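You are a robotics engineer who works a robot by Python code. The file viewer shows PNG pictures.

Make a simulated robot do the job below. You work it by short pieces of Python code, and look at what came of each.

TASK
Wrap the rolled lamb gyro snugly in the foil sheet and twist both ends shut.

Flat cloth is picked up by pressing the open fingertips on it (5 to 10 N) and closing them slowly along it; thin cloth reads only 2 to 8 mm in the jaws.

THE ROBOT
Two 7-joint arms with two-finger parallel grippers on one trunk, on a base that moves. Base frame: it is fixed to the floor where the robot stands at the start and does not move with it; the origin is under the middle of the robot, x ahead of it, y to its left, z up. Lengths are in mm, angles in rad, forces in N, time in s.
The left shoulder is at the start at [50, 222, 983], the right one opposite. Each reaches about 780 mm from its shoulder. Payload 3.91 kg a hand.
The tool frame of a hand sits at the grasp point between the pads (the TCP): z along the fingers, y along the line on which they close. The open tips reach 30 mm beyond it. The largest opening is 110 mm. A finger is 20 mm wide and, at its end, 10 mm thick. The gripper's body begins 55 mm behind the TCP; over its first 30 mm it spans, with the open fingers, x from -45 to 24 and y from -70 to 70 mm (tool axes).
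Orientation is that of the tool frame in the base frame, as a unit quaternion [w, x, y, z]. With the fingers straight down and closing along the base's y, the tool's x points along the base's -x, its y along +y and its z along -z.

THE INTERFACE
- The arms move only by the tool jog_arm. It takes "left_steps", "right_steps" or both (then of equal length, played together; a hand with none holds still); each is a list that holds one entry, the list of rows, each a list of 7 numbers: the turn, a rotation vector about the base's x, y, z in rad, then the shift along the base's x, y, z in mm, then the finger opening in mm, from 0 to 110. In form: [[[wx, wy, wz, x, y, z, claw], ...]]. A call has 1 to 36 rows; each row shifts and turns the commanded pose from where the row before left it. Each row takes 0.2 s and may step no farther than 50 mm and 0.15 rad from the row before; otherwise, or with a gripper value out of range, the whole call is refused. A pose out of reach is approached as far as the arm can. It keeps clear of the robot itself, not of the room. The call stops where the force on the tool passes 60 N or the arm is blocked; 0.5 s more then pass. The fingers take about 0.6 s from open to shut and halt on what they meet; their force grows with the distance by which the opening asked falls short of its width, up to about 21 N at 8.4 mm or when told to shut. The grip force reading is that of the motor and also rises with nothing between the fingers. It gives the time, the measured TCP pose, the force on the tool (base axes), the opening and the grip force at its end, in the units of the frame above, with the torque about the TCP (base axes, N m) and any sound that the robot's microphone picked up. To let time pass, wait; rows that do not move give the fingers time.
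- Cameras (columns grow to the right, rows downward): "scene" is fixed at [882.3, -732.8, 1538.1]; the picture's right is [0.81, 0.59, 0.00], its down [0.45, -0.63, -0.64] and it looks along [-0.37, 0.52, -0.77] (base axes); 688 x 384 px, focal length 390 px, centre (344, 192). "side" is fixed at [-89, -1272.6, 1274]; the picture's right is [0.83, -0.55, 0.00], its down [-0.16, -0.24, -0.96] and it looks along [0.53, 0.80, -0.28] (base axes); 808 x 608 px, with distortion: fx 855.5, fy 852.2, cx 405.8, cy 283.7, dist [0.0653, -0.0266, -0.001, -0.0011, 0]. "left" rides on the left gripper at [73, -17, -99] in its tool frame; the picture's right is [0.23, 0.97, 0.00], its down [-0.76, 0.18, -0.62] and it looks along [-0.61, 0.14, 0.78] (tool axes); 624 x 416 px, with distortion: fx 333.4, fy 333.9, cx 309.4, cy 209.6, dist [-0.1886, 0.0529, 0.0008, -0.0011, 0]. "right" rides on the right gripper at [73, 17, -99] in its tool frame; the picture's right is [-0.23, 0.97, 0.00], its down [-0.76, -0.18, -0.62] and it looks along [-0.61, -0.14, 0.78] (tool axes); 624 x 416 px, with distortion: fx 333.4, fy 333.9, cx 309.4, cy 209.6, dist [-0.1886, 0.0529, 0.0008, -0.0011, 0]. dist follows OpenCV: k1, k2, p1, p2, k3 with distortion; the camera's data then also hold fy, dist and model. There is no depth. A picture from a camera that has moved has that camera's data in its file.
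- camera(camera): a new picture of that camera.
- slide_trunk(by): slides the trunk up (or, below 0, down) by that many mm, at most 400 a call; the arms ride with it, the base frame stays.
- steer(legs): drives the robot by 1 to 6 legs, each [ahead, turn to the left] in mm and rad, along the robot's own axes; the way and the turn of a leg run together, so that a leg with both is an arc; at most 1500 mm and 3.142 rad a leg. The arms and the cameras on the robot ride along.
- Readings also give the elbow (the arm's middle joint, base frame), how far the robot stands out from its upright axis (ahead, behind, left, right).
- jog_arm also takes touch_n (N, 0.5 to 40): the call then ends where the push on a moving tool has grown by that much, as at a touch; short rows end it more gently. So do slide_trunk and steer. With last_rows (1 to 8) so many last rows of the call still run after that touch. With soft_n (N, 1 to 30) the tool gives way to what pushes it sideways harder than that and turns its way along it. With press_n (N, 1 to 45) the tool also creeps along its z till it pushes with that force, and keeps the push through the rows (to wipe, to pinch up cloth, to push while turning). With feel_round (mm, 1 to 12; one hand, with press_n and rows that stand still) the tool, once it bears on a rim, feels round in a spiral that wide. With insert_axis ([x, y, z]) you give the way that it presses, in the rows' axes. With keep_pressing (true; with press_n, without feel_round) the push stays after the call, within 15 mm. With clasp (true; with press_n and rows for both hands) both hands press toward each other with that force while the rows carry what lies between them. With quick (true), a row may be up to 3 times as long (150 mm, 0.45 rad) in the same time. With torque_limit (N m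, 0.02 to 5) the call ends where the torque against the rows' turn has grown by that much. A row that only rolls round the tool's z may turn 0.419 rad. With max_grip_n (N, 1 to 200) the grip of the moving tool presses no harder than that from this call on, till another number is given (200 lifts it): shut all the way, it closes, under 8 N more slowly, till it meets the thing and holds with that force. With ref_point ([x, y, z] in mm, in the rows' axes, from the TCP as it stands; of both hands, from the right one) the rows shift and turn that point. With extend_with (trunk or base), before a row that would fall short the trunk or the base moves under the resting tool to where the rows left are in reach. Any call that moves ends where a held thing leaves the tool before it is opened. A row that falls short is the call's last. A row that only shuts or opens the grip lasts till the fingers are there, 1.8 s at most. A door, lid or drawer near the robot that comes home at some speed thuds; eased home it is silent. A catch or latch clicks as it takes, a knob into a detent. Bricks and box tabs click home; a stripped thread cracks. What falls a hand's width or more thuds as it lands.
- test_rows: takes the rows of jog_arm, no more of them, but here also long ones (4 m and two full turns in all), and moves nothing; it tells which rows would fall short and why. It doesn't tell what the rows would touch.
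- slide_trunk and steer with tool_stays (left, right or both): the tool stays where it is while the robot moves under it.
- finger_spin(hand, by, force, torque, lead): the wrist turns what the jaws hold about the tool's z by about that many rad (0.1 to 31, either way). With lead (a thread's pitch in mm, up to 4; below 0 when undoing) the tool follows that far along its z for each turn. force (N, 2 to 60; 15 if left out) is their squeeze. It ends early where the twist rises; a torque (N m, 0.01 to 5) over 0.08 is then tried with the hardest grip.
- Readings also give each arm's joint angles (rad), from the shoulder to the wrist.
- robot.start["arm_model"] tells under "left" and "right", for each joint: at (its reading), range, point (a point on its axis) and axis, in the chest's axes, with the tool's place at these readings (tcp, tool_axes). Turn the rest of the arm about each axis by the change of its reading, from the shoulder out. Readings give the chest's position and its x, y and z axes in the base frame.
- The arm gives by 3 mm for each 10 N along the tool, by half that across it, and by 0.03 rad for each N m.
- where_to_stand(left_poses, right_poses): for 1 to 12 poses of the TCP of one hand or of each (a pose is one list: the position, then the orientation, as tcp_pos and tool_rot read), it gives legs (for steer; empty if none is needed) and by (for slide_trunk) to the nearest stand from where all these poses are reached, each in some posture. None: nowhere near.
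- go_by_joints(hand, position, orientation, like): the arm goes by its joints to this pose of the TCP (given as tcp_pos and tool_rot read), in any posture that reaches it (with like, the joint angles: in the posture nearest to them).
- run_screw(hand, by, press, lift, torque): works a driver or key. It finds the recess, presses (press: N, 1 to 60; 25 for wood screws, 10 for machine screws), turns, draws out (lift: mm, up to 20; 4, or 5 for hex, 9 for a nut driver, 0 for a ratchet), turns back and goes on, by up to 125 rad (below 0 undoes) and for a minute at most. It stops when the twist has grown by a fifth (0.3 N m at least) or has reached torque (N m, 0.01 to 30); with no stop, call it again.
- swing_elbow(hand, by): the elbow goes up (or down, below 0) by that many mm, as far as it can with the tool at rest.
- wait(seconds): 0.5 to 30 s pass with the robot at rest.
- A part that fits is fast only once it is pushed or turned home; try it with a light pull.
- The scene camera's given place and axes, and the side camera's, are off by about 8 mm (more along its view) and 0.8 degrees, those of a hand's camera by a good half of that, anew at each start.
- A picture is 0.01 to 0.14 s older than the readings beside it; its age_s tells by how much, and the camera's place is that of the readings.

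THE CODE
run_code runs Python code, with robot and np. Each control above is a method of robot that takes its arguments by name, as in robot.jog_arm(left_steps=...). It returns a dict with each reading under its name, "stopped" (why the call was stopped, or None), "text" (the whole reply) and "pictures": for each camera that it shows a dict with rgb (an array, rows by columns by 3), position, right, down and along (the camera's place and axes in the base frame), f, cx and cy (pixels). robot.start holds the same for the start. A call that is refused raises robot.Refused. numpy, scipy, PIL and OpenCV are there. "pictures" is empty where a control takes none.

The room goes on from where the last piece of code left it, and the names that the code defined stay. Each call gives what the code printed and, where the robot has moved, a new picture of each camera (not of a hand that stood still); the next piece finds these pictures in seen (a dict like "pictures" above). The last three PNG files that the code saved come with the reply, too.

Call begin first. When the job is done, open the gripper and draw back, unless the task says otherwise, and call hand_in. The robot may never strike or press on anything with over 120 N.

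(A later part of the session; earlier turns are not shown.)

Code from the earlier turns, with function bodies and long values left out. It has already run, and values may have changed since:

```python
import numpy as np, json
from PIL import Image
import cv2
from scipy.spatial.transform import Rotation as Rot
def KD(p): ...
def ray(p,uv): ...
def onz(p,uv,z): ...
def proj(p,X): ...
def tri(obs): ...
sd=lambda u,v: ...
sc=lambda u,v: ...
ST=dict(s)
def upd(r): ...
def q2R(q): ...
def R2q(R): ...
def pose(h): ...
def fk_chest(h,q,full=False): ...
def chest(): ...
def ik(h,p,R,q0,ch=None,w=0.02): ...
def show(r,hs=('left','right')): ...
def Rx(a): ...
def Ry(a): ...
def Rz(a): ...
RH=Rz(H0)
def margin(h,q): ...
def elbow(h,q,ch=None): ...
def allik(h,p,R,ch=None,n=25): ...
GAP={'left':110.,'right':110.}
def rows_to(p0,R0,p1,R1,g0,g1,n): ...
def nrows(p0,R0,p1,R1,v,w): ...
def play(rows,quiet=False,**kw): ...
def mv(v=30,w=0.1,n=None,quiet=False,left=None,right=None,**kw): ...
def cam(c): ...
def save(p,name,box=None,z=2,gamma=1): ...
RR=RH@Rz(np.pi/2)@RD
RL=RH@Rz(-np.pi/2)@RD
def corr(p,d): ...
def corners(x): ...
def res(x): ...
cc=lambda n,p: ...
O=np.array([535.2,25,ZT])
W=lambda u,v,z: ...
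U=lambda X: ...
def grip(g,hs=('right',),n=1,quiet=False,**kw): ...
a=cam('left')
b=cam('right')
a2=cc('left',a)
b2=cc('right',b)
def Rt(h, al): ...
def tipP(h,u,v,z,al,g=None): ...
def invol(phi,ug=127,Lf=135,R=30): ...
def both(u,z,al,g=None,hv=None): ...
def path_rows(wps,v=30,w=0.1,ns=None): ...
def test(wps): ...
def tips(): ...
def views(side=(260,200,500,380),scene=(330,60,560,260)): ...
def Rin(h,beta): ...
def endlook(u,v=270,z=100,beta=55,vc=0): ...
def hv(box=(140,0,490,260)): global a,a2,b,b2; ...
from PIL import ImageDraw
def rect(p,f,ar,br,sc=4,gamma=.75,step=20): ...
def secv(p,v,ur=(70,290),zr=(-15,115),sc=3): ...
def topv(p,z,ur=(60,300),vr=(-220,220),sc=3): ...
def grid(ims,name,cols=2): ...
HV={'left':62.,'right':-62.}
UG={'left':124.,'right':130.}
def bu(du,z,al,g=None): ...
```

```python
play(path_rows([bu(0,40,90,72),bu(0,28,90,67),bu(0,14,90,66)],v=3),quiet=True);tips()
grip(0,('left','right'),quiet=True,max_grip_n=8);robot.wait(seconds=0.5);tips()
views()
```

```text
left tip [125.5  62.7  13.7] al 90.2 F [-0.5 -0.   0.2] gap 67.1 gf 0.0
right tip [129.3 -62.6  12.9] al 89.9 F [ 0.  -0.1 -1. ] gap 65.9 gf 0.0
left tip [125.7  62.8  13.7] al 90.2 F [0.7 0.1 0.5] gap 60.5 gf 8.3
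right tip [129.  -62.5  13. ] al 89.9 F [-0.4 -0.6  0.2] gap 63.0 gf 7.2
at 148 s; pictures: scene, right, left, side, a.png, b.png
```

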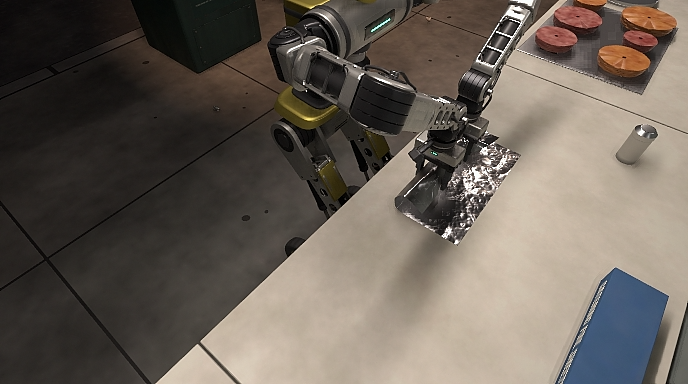

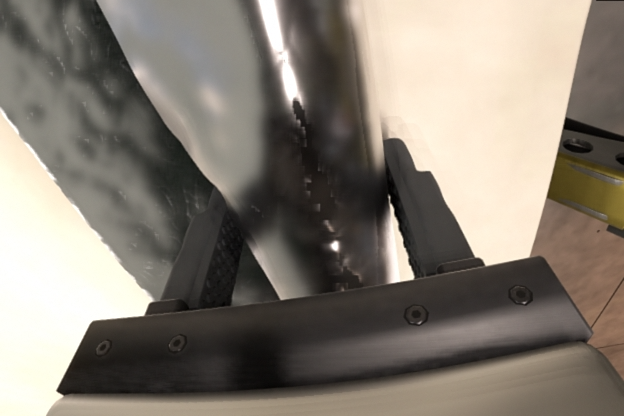

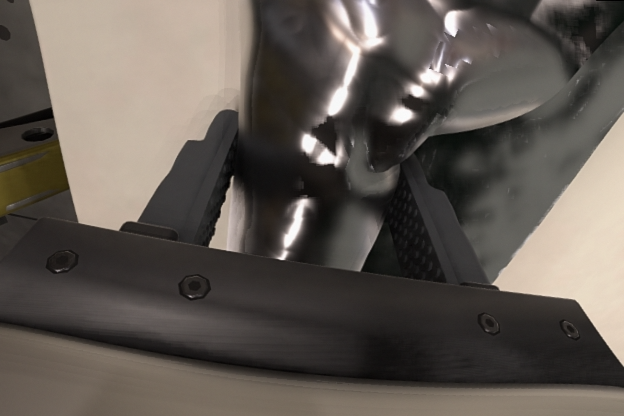

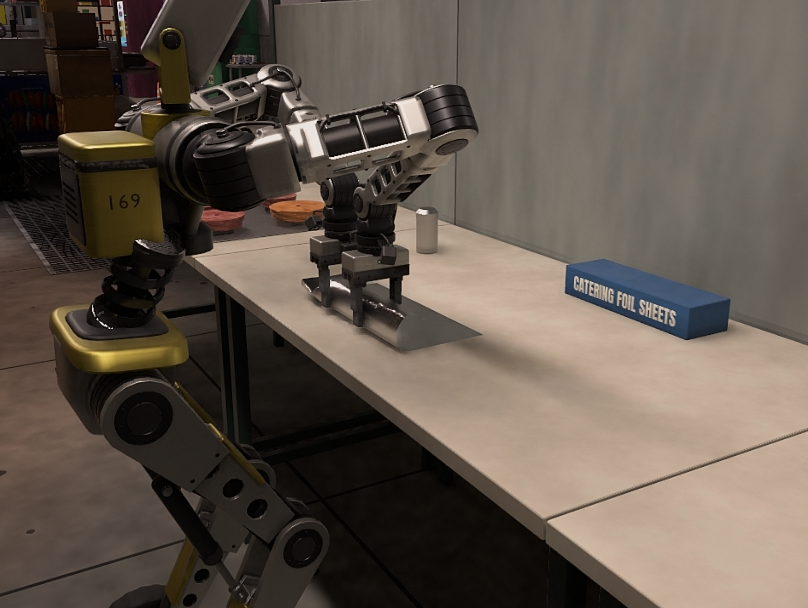

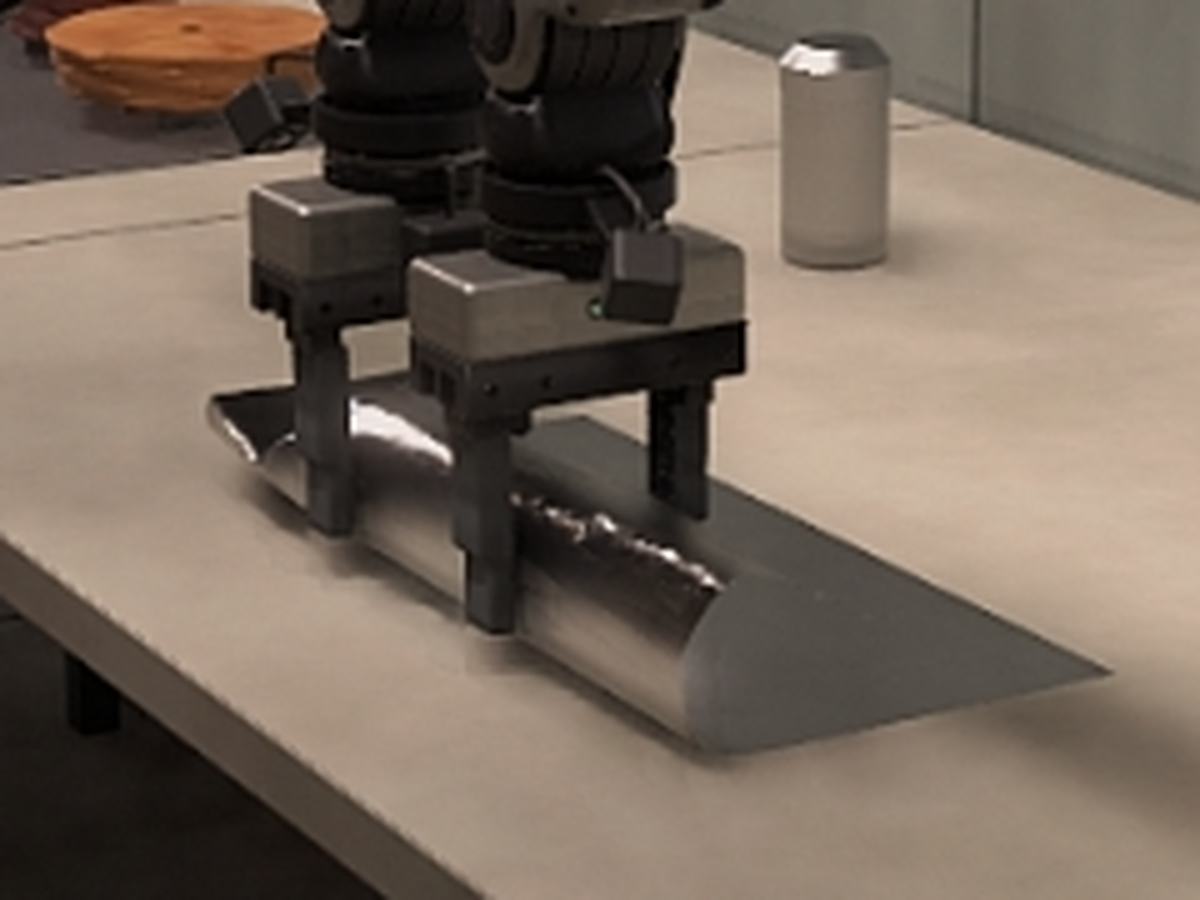

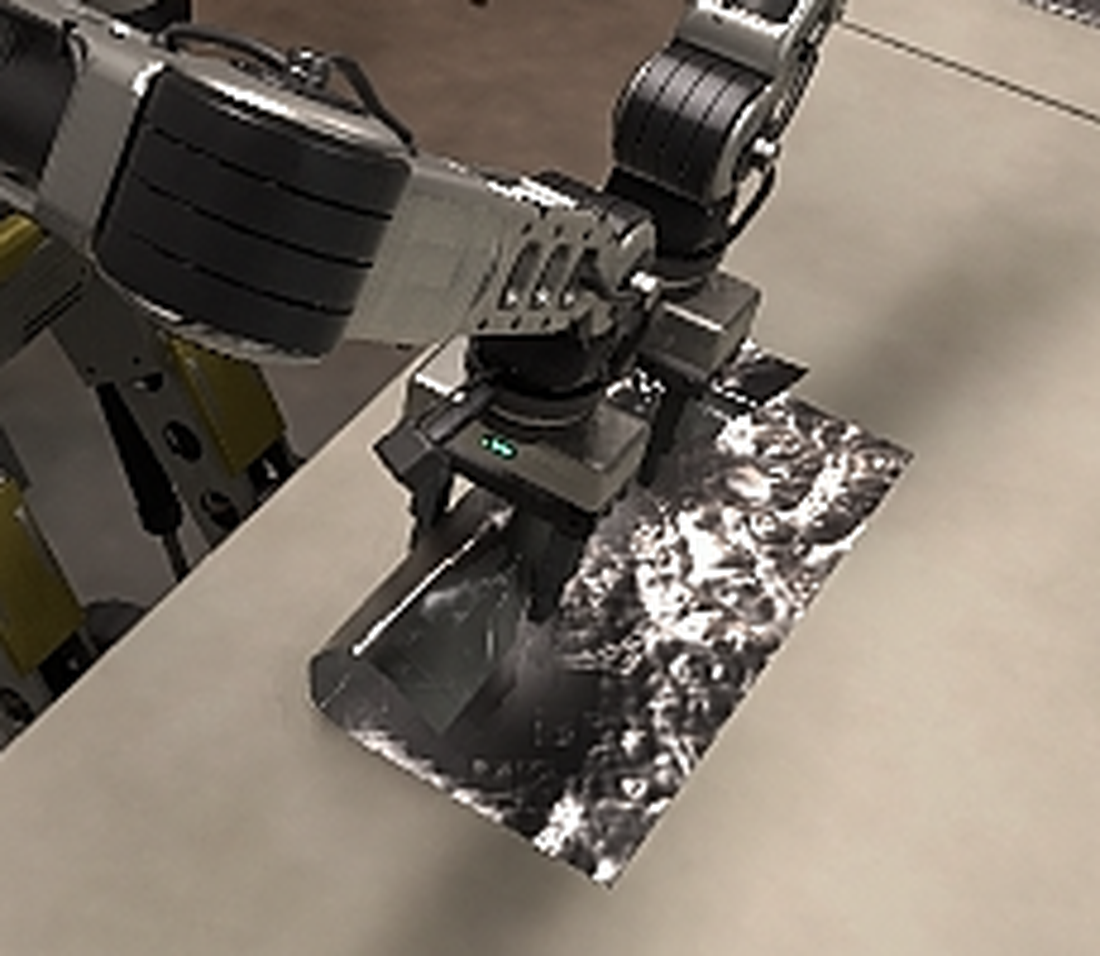

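```python
GAP['left']=61;grip(76,('left',),n=3,quiet=True)
play(path_rows([{'left':tipP('left',126,62,100,np.pi/2,80)},{'left':(W(140,220,170),Rin('left',15),110)}],v=15),quiet=True)
a0=cc('left',cam('left'))
play(path_rows([{'left':(W(140,270,90),Rin('left',58),110)}],v=15),quiet=True)
a2=cc('left',cam('left'))
grid([secv(a2,190,sc=5,ur=(70,230)),topv(a0,40,(70,230),(40,220),4)],'a.png')
```

```text
at 155 s; pictures: scene, left, side, a.png
```

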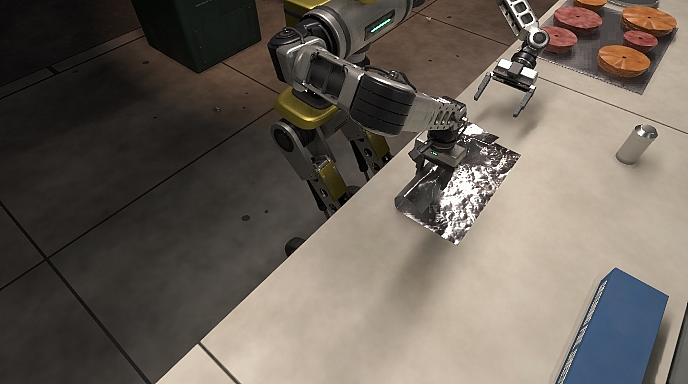

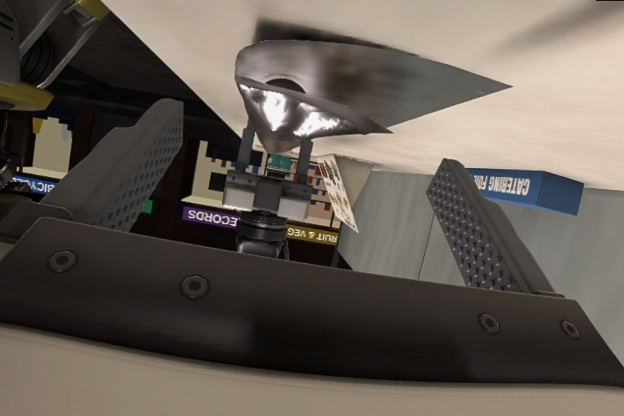

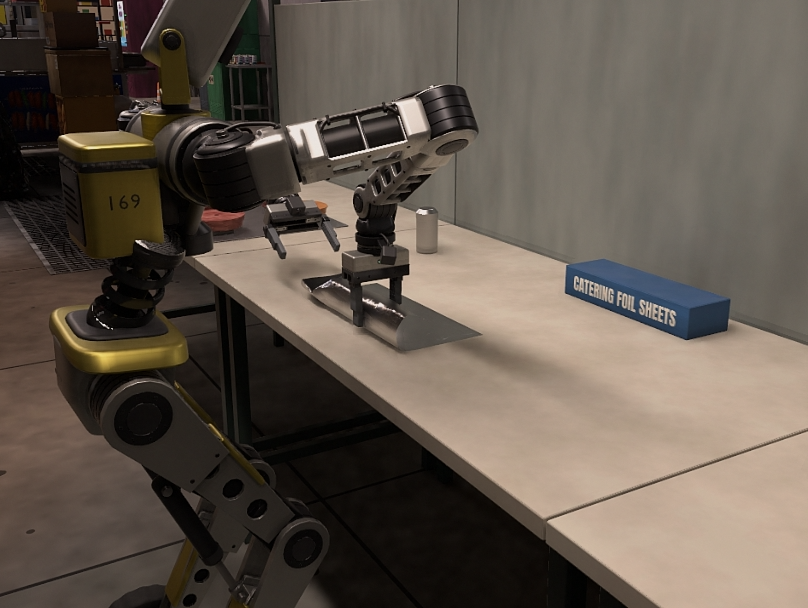

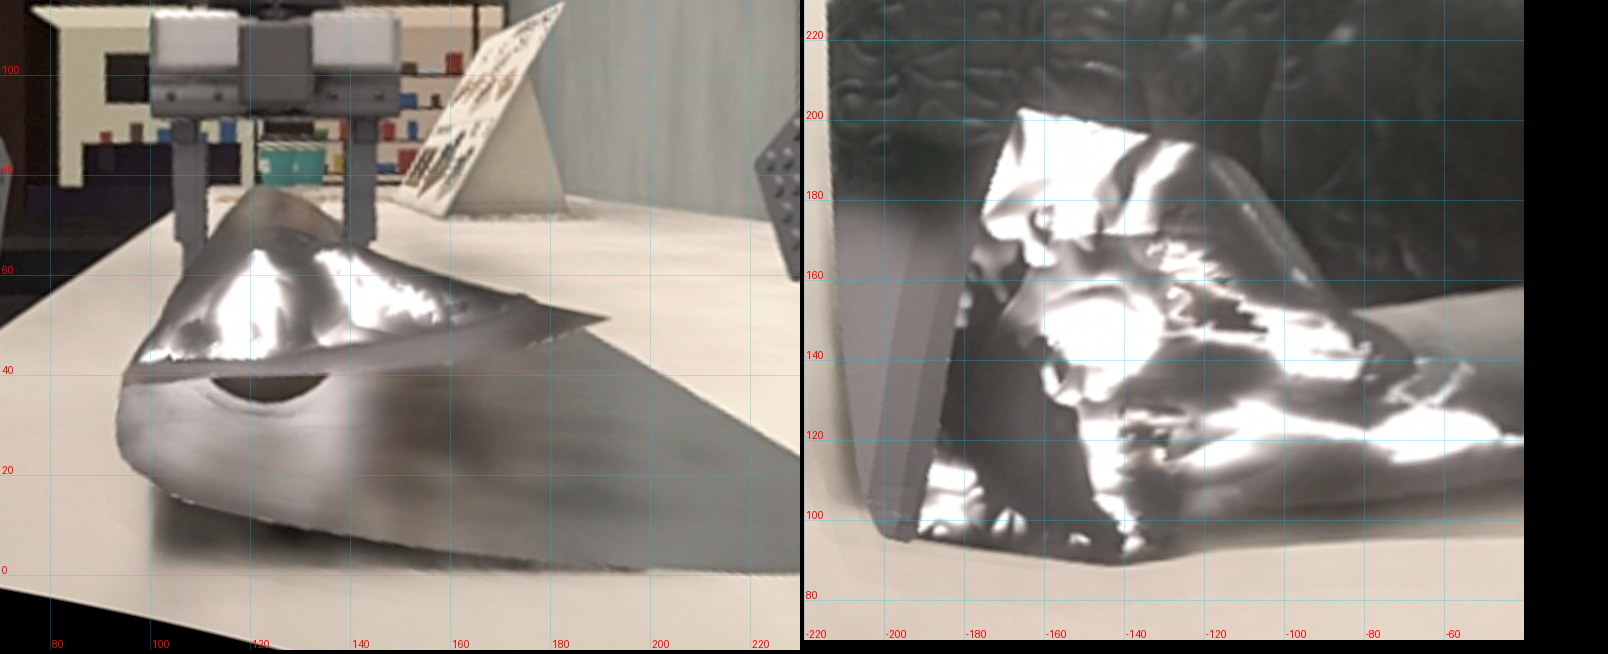

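```python
def tri2(*obs):
    X,e=tri([(p,proj(p,W(*uvz))[0]) for p,uvz in obs]);return U(X),e
print(tri2((a0,(203,166.5,40)),(a2,(192,190,51))))
print(tri2((a0,(175,175,40)),(a2,(168,190,46))))
def Rside(h,tilt,roll):
    # fingers point inward along v, tilt deg below horizontal; roll 0: camera toward robot, +roll turns like the forward roll (camera up at 90)
    sg=1 if h=='left' else -1;t=np.radians(tilt)
    z=np.array([0,-sg*np.cos(t),-np.sin(t)]);x=np.array([-1.,0,0]);R=np.c_[x,np.cross(z,x),z]
    return RH@Rot.from_rotvec(-sg*z*np.radians(roll)).as_matrix()@R
def tipS(h,u,v,z,tilt,roll,g=None):
    R=Rside(h,tilt,roll);return (W(u,v,z)-30*R[:,2],R,g)
print(np.round(RH.T@Rside('left',25,90),2),np.round(RH.T@Rside('right',25,90),2))
q=np.array(ST['left_joint angles']);print(q)
for ro in(-45,0,45,90,135):
    p,R,_=tipS('left',180,150,50,25,ro);q,e,er=ik('left',p,R,q,w=.003);print(ro,q.round(2),round(e,1),U(elbow('left',q)))
test([{'left':tipS('left',180,240,120,32,-45)},{'left':tipS('left',185,220,80,25,0)},{'left':tipS('left',185,145,45,24,0)},{'left':tipS('left',170,150,50,30,60)},{'left':tipS('left',155,160,35,33,120)}])
```

```text
(array([199.2, 171.9,  47.9]), [0.6, 0.6])
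(array([172.5, 177.2,  43.6]), [1.5, 1.5])
[[-0.   -1.   -0.  ]
 [-0.42  0.   -0.91]
 [ 0.91 -0.   -0.42]] [[-0.    1.    0.  ]
 [ 0.42  0.    0.91]
 [ 0.91  0.   -0.42]]
[ 1.62   1.381 -2.103  1.772  2.665 -1.004 -1.819]
-45 [ 1.36  1.11 -1.93  1.69  2.83 -0.82 -1.11] 0.0 [-29.8 482.  290.4]
0 [ 1.36  1.11 -1.93  1.69  2.83 -0.82 -0.33] 0.0 [-29.8 482.  290.4]
45 [ 1.36  1.11 -1.93  1.69  2.83 -0.82  0.46] 0.0 [-29.8 482.  290.4]
90 [ 1.36  1.11 -1.93  1.69  2.83 -0.82  1.24] 0.0 [-29.8 482.  290.5]
135 [ 1.36  1.11 -1.93  1.69  2.83 -0.82  2.03] 0.0 [-29.8 482.  290.5]
every row is in reach
at 155 s; pictures: scene, side
```

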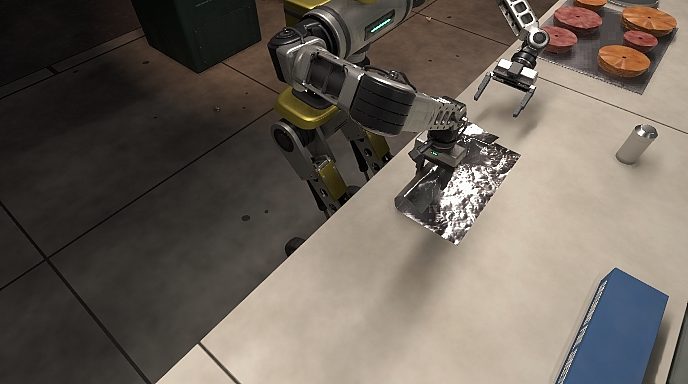

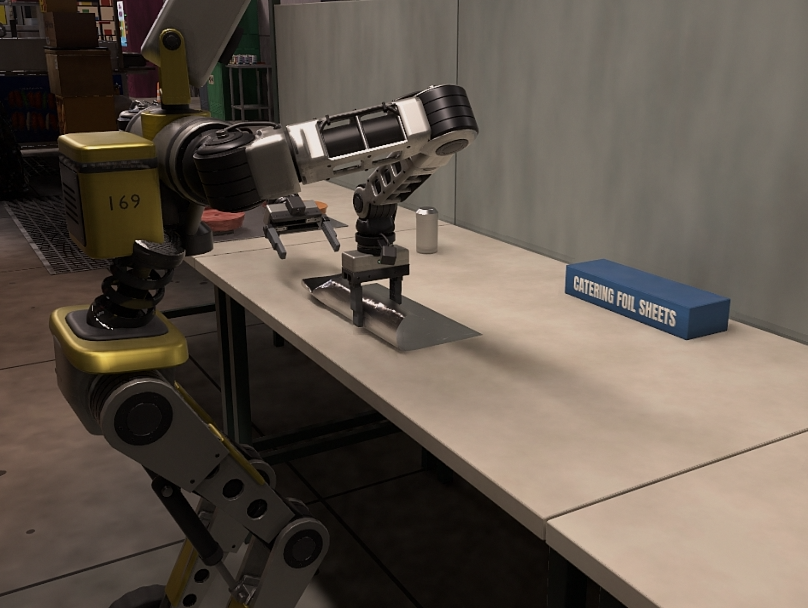

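```python
def go(wps,v=15,w=0.1,**kw): return play(path_rows(wps,v=v,w=w),quiet=True,**kw)
go([{'left':tipS('left',180,240,120,32,-45,60)},{'left':tipS('left',185,215,75,25,0,36)}])
go([{'left':tipS('left',185,205,44,25,0,36)}],v=8,touch_n=5)
go([{'left':tipS('left',185,151,43,25,0,36)}],v=5,touch_n=5);tips()
save(cam('left'),'c.png',None,1.8,.8);views()
```

```text
left tip [186.7 151.   43.3] al 89.8 F [ 0.5 -0.3 -0.3] gap 36.0 gf 0.1
right tip [128.9 -63.2  12.8] al 89.9 F [ 0.   0.  -0.8] gap 62.8 gf 7.0
at 163 s; pictures: scene, left, side, c.png, a.png, b.png
```

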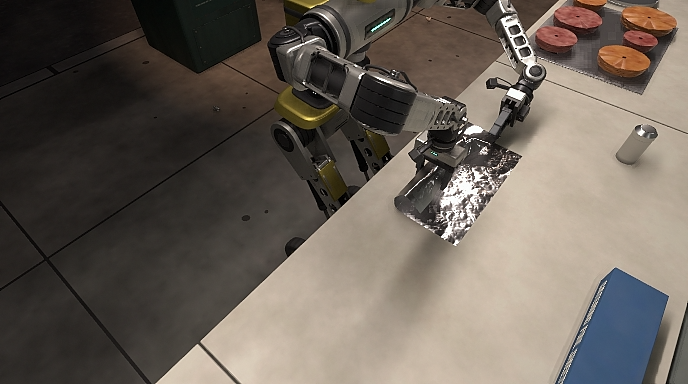

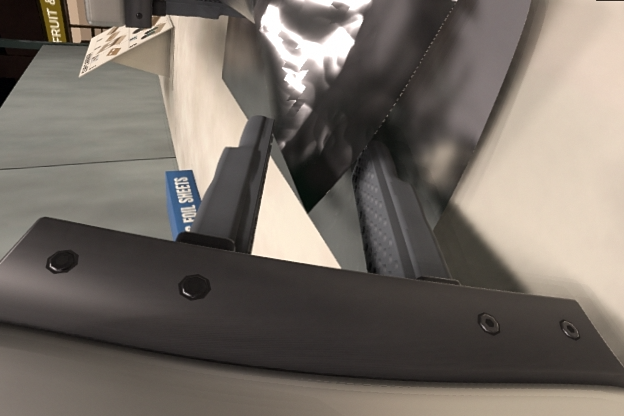

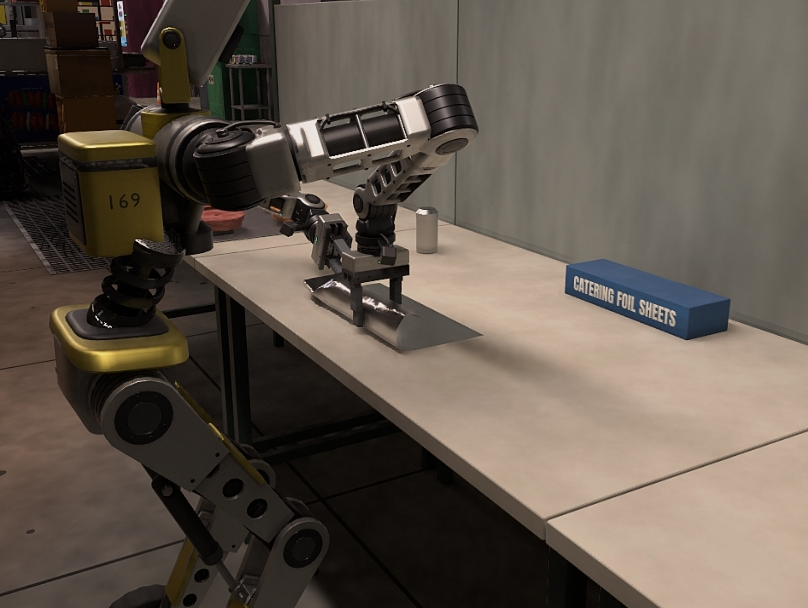

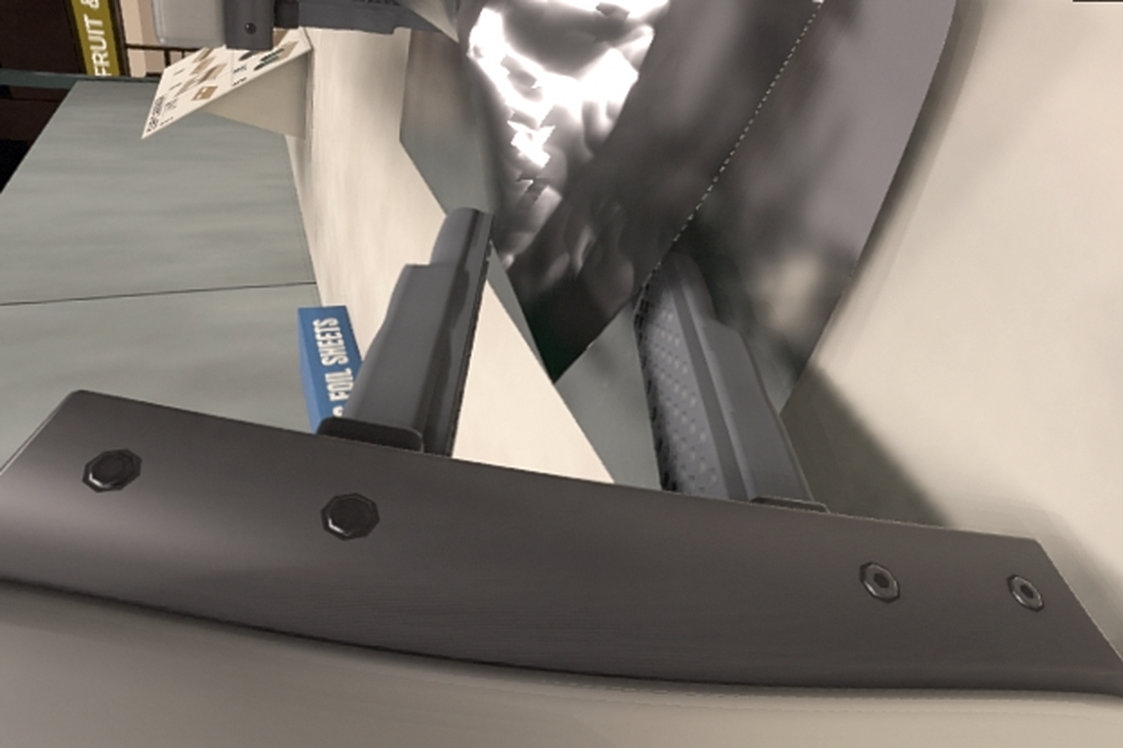

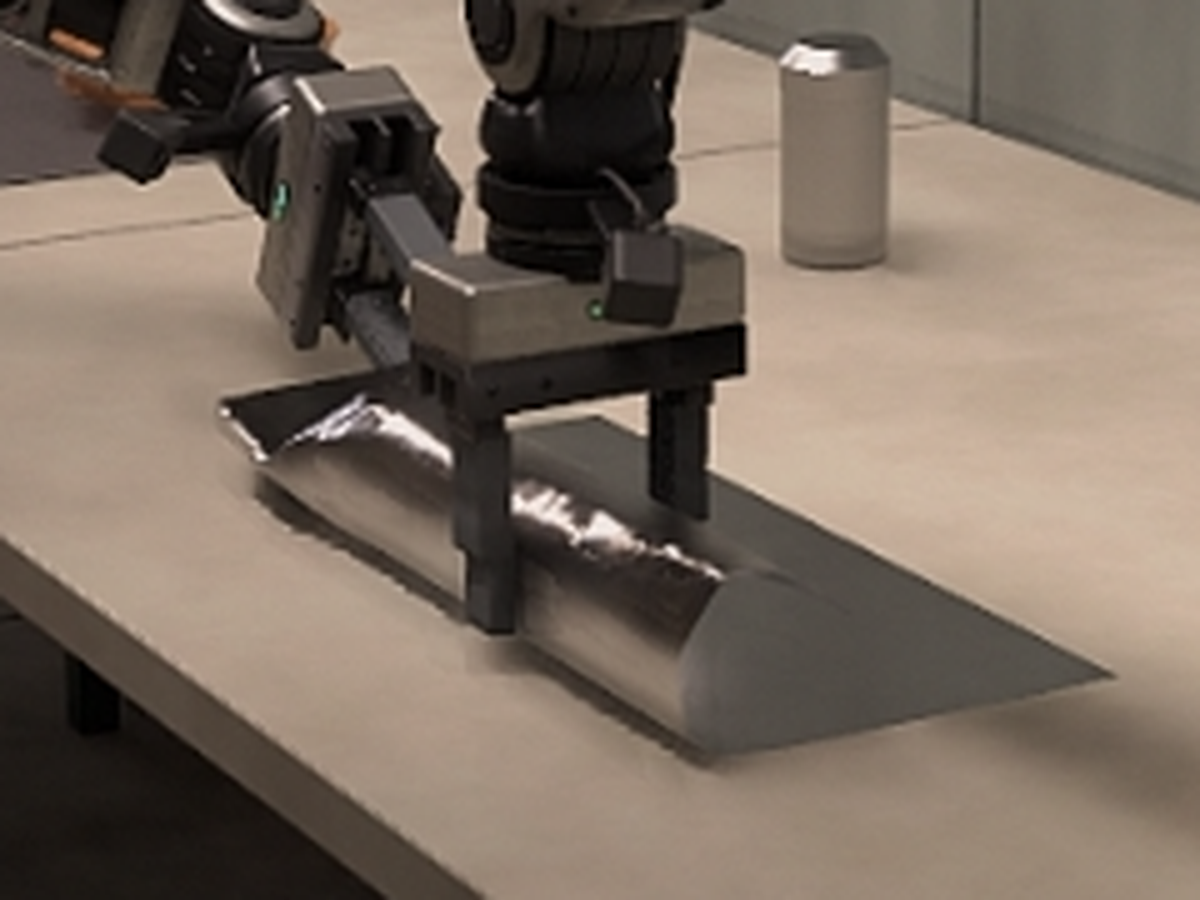

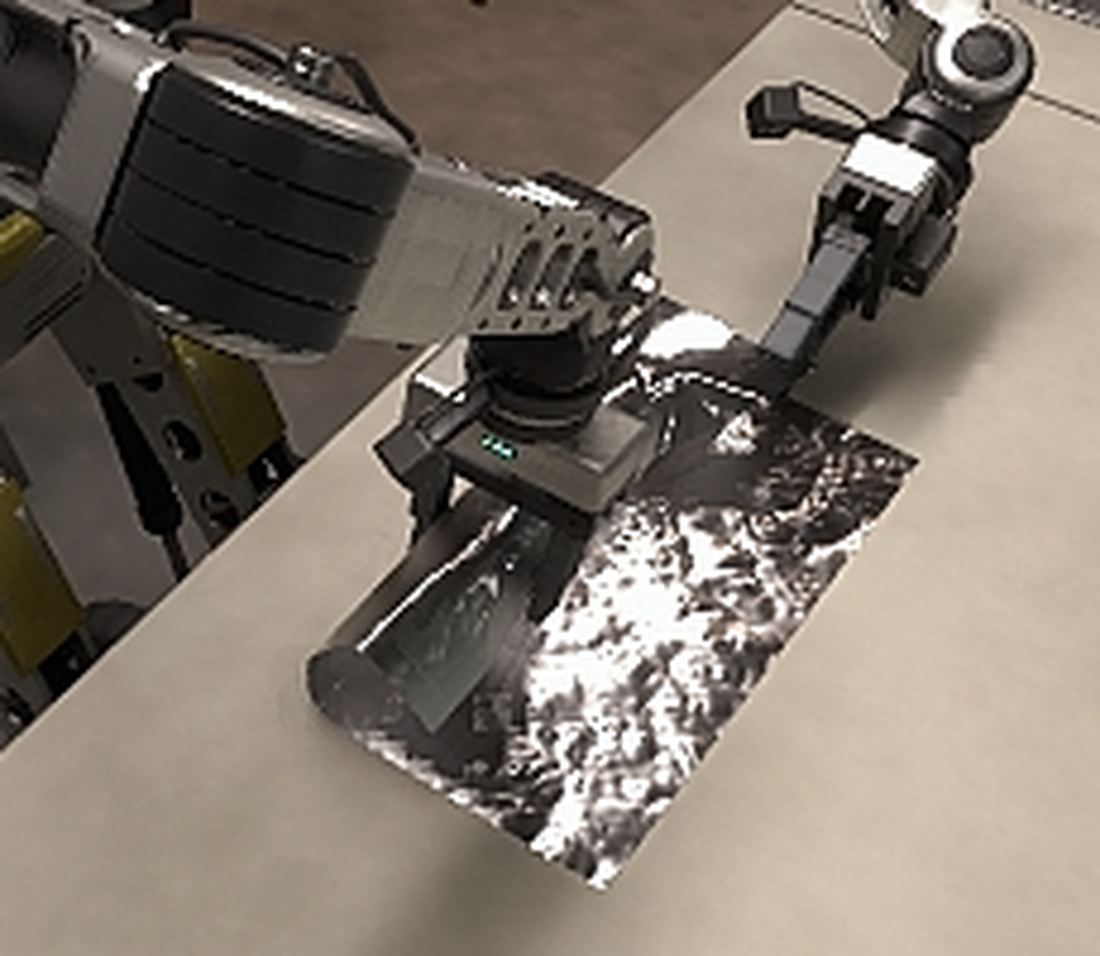

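```python
grip(0,('left',),n=6,quiet=True,max_grip_n=200);tips()
go([{'left':tipS('left',175,156,50,25,25)},{'left':tipS('left',163,162,50,27,60)},{'left':tipS('left',154,165,42,29,90)},{'left':tipS('left',148,165,36,30,115)}],v=3,w=0.07);tips()
save(cam('left'),'c.png',None,1.8,.8);views()
```

```text
left tip [186.7 150.9  43.1] al 89.8 F [ 0.1  1.1 -0.6] gap 1.4 gf 21.0
right tip [128.9 -63.2  12.8] al 89.9 F [-0.5  0.8 -0.1] gap 62.8 gf 7.1
left tip [145.3 163.7  37.6] al 90.5 F [-0.9 -1.3  0.4] gap 1.4 gf 21.0
right tip [129.4 -62.4  11.6] al 89.9 F [-0.7  0.4  0.9] gap 62.8 gf 7.5
at 171 s; pictures: scene, left, side, c.png, a.png, b.png
```

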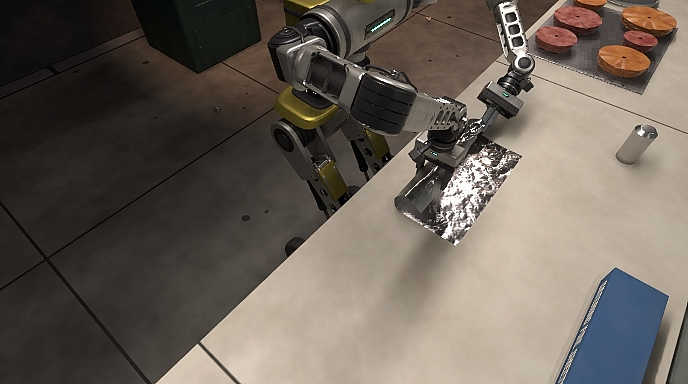

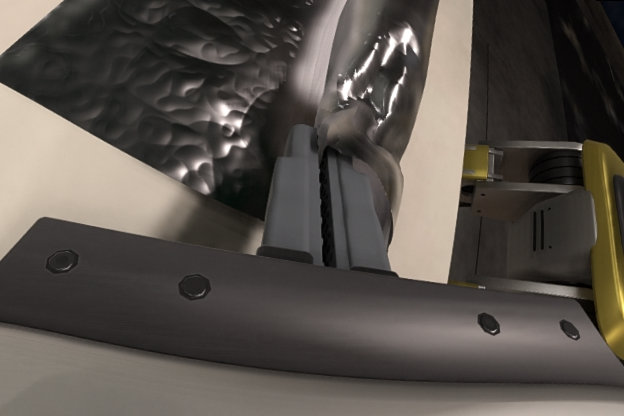

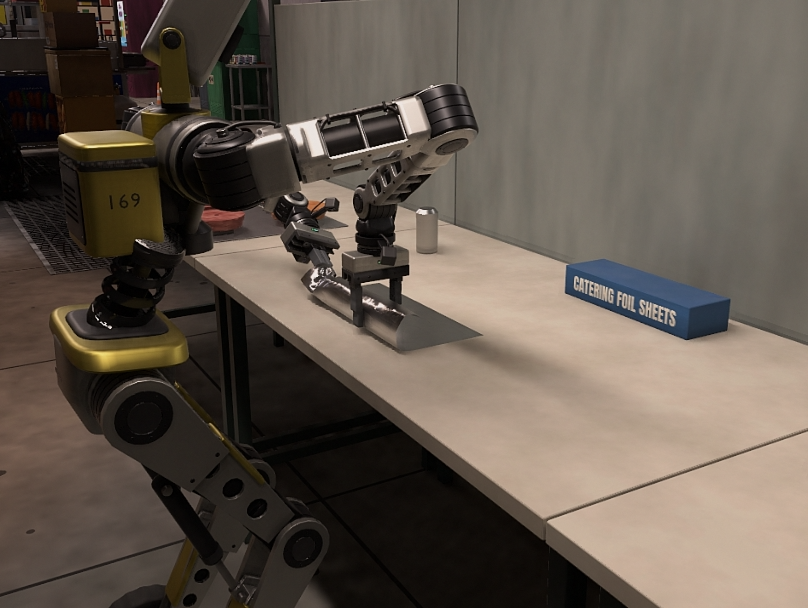

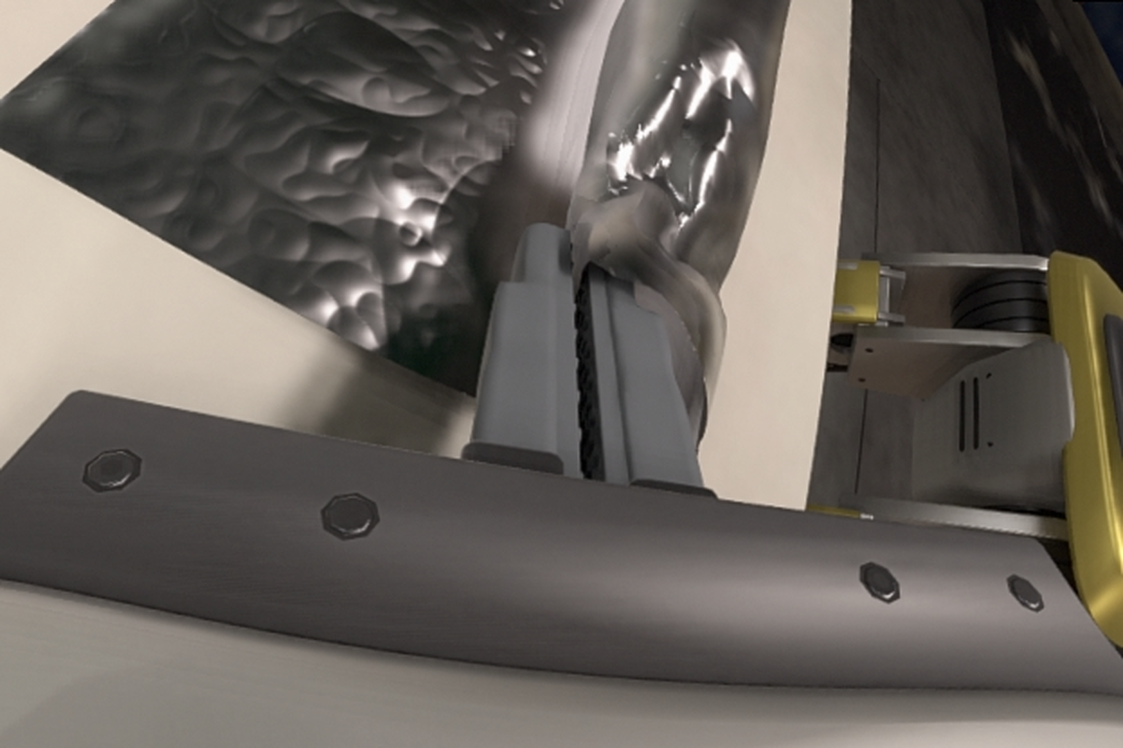

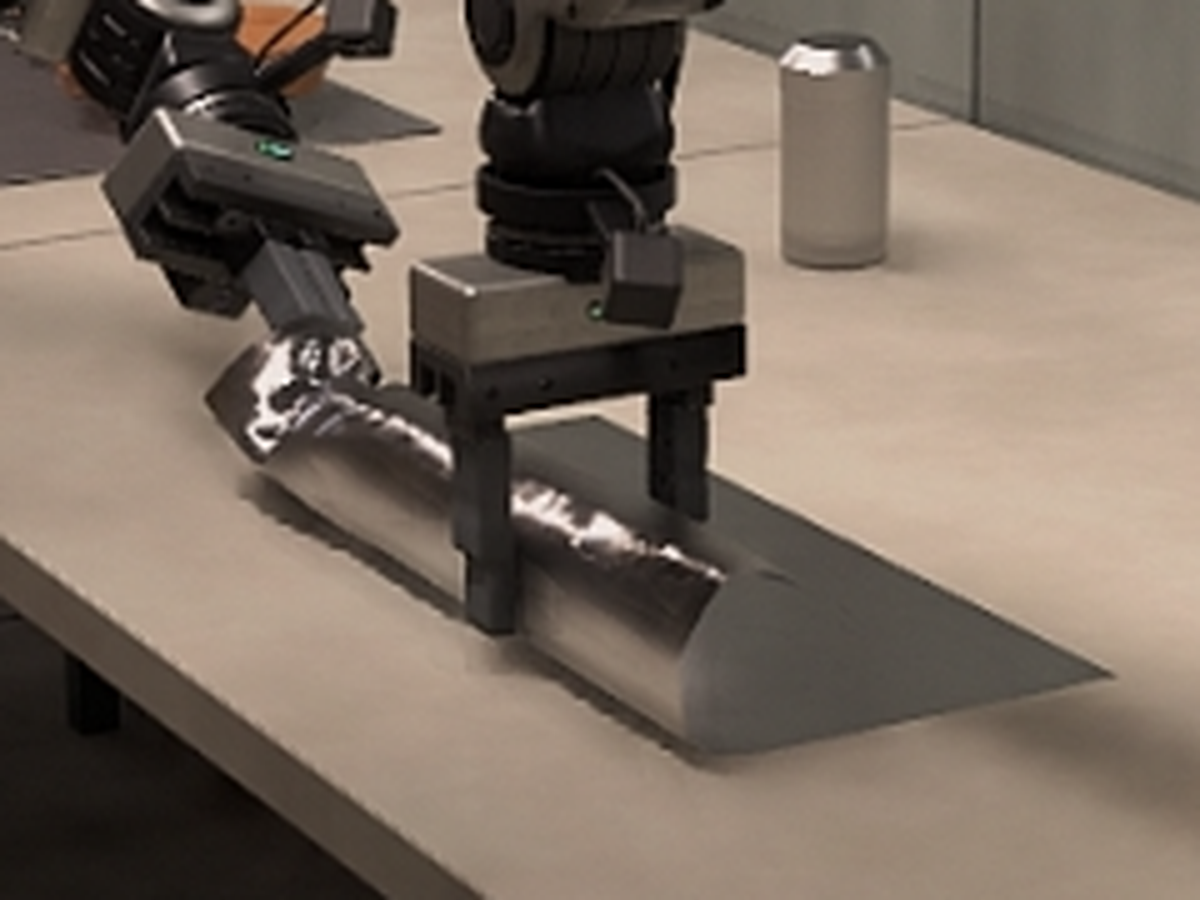

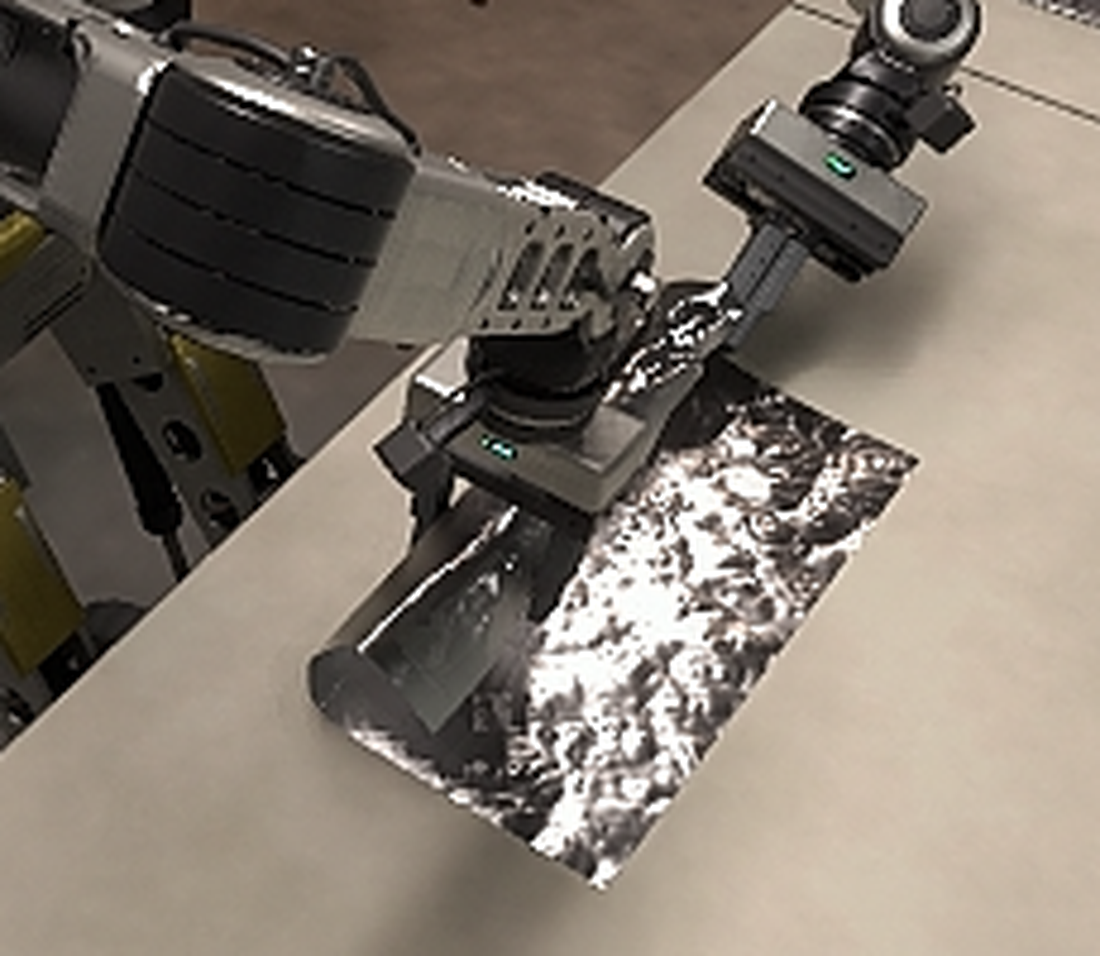

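```python
grip(10,('left',),n=3,quiet=True)
go([{'left':tipS('left',148,215,50,30,115)}],v=5)
go([{'left':tipS('left',145,240,110,32,40,60)},{'left':(W(140,270,110),Rin('left',58),110)},{'left':(W(135,275,80),Rin('left',62),110)}],v=20,w=0.14)
a2=cc('left',cam('left'))
grid([secv(a2,190,sc=5,ur=(70,230))],'c.png',1);views()
```

```text
at 181 s; pictures: scene, left, side, c.png, a.png, b.png
```

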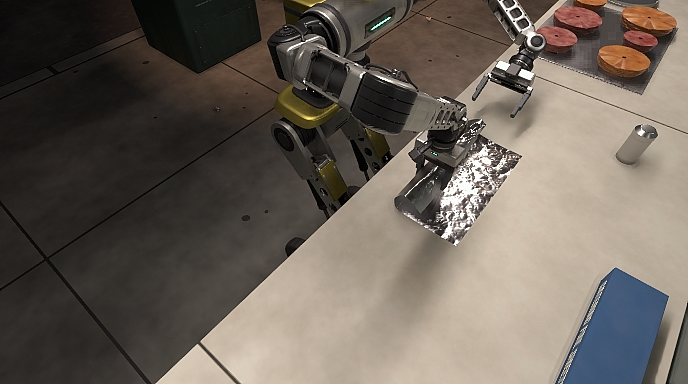

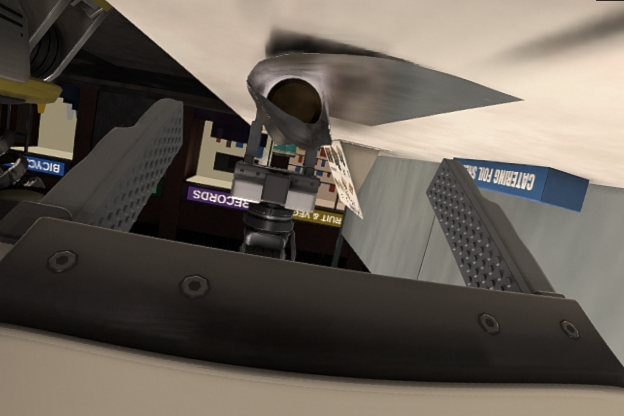

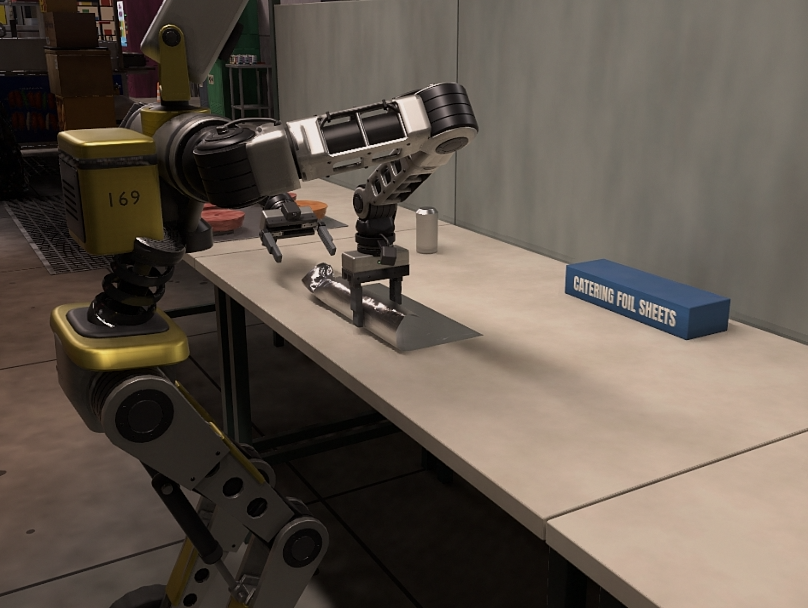

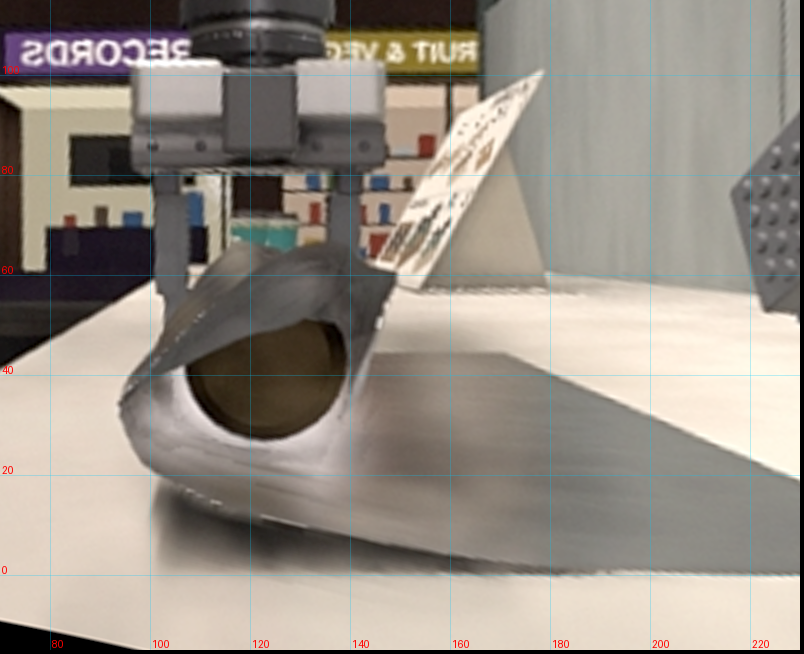

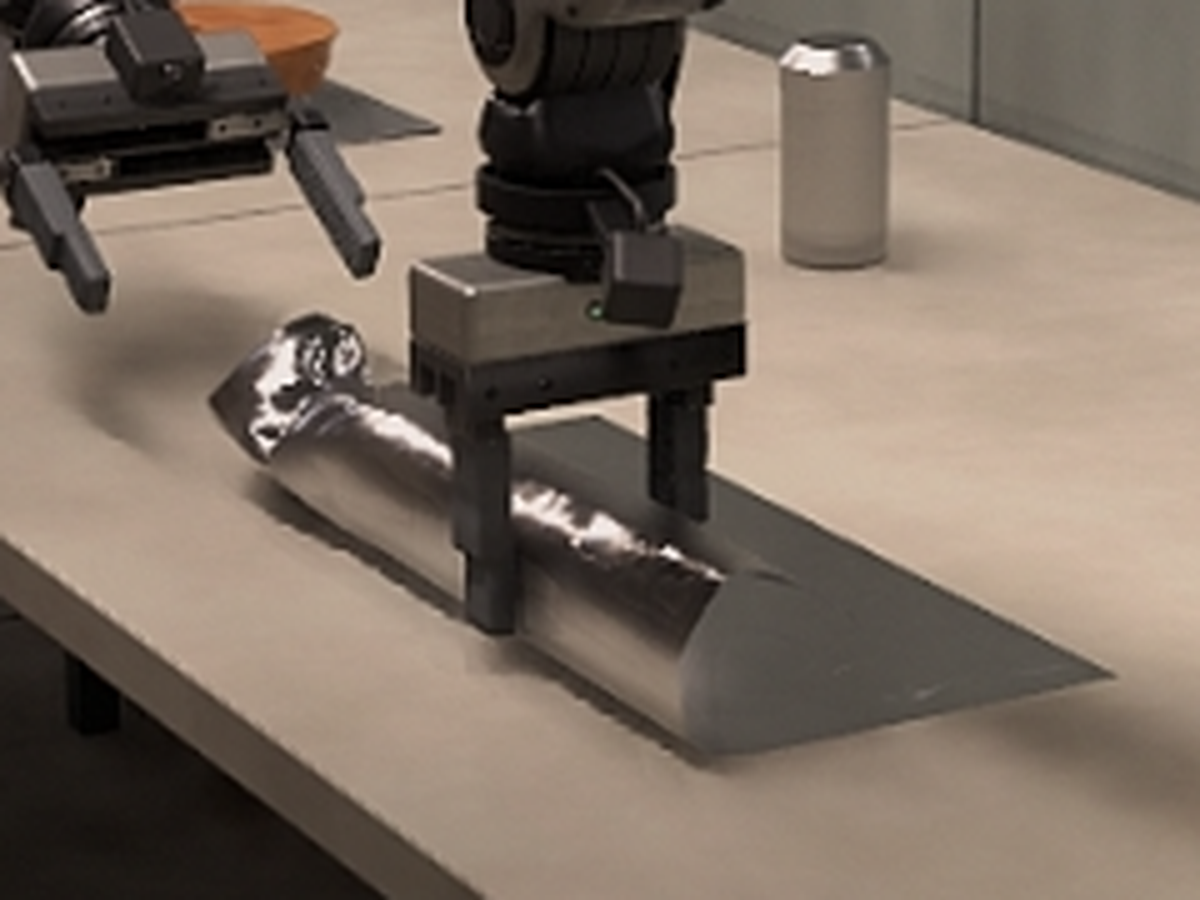

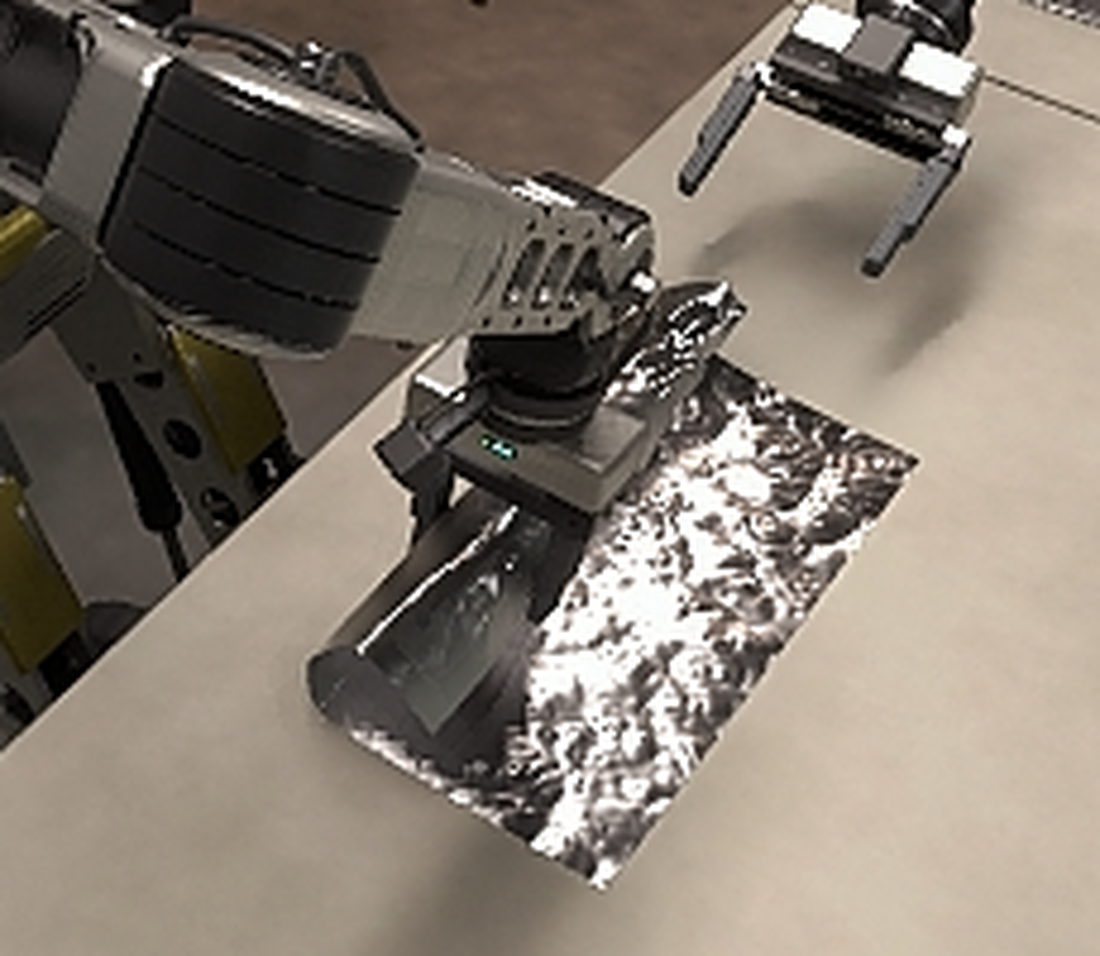

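```python
print(U(pose('right')[0]))
go([{'left':(W(135,240,170),Rin('left',20),80)},{'left':tipP('left',127,62,100,np.pi/2,78)}],v=25)
go([{'left':tipP('left',127,62,40,np.pi/2,74)},{'left':tipP('left',127,62,15,np.pi/2,70)}],v=6)
grip(0,('left',),quiet=True,max_grip_n=8);tips()
GAP['right']=63;grip(78,('right',),n=3,quiet=True)
go([{'right':tipP('right',129,-62,100,np.pi/2,80)},{'right':(W(140,-220,170),Rin('right',15),110)}],v=15)
b0=cc('right',cam('right'))
go([{'right':(W(135,-275,80),Rin('right',62),110)}],v=15)
b2=cc('right',cam('right'))
grid([secv(b2,-187,sc=5,ur=(70,230)),topv(b0,40,(70,230),(-220,-40),4)],'a.png')
```

```text
[129.3 -62.5  41.6]
left tip [128.   60.7  14.8] al 90.0 F [-1.9  1.1  0.5] gap 60.7 gf 8.0
right tip [129.4 -62.6  11.6] al 89.9 F [ 0.2  0.2 -0.2] gap 62.8 gf 7.4
at 197 s; pictures: scene, right, left, side, a.png
```

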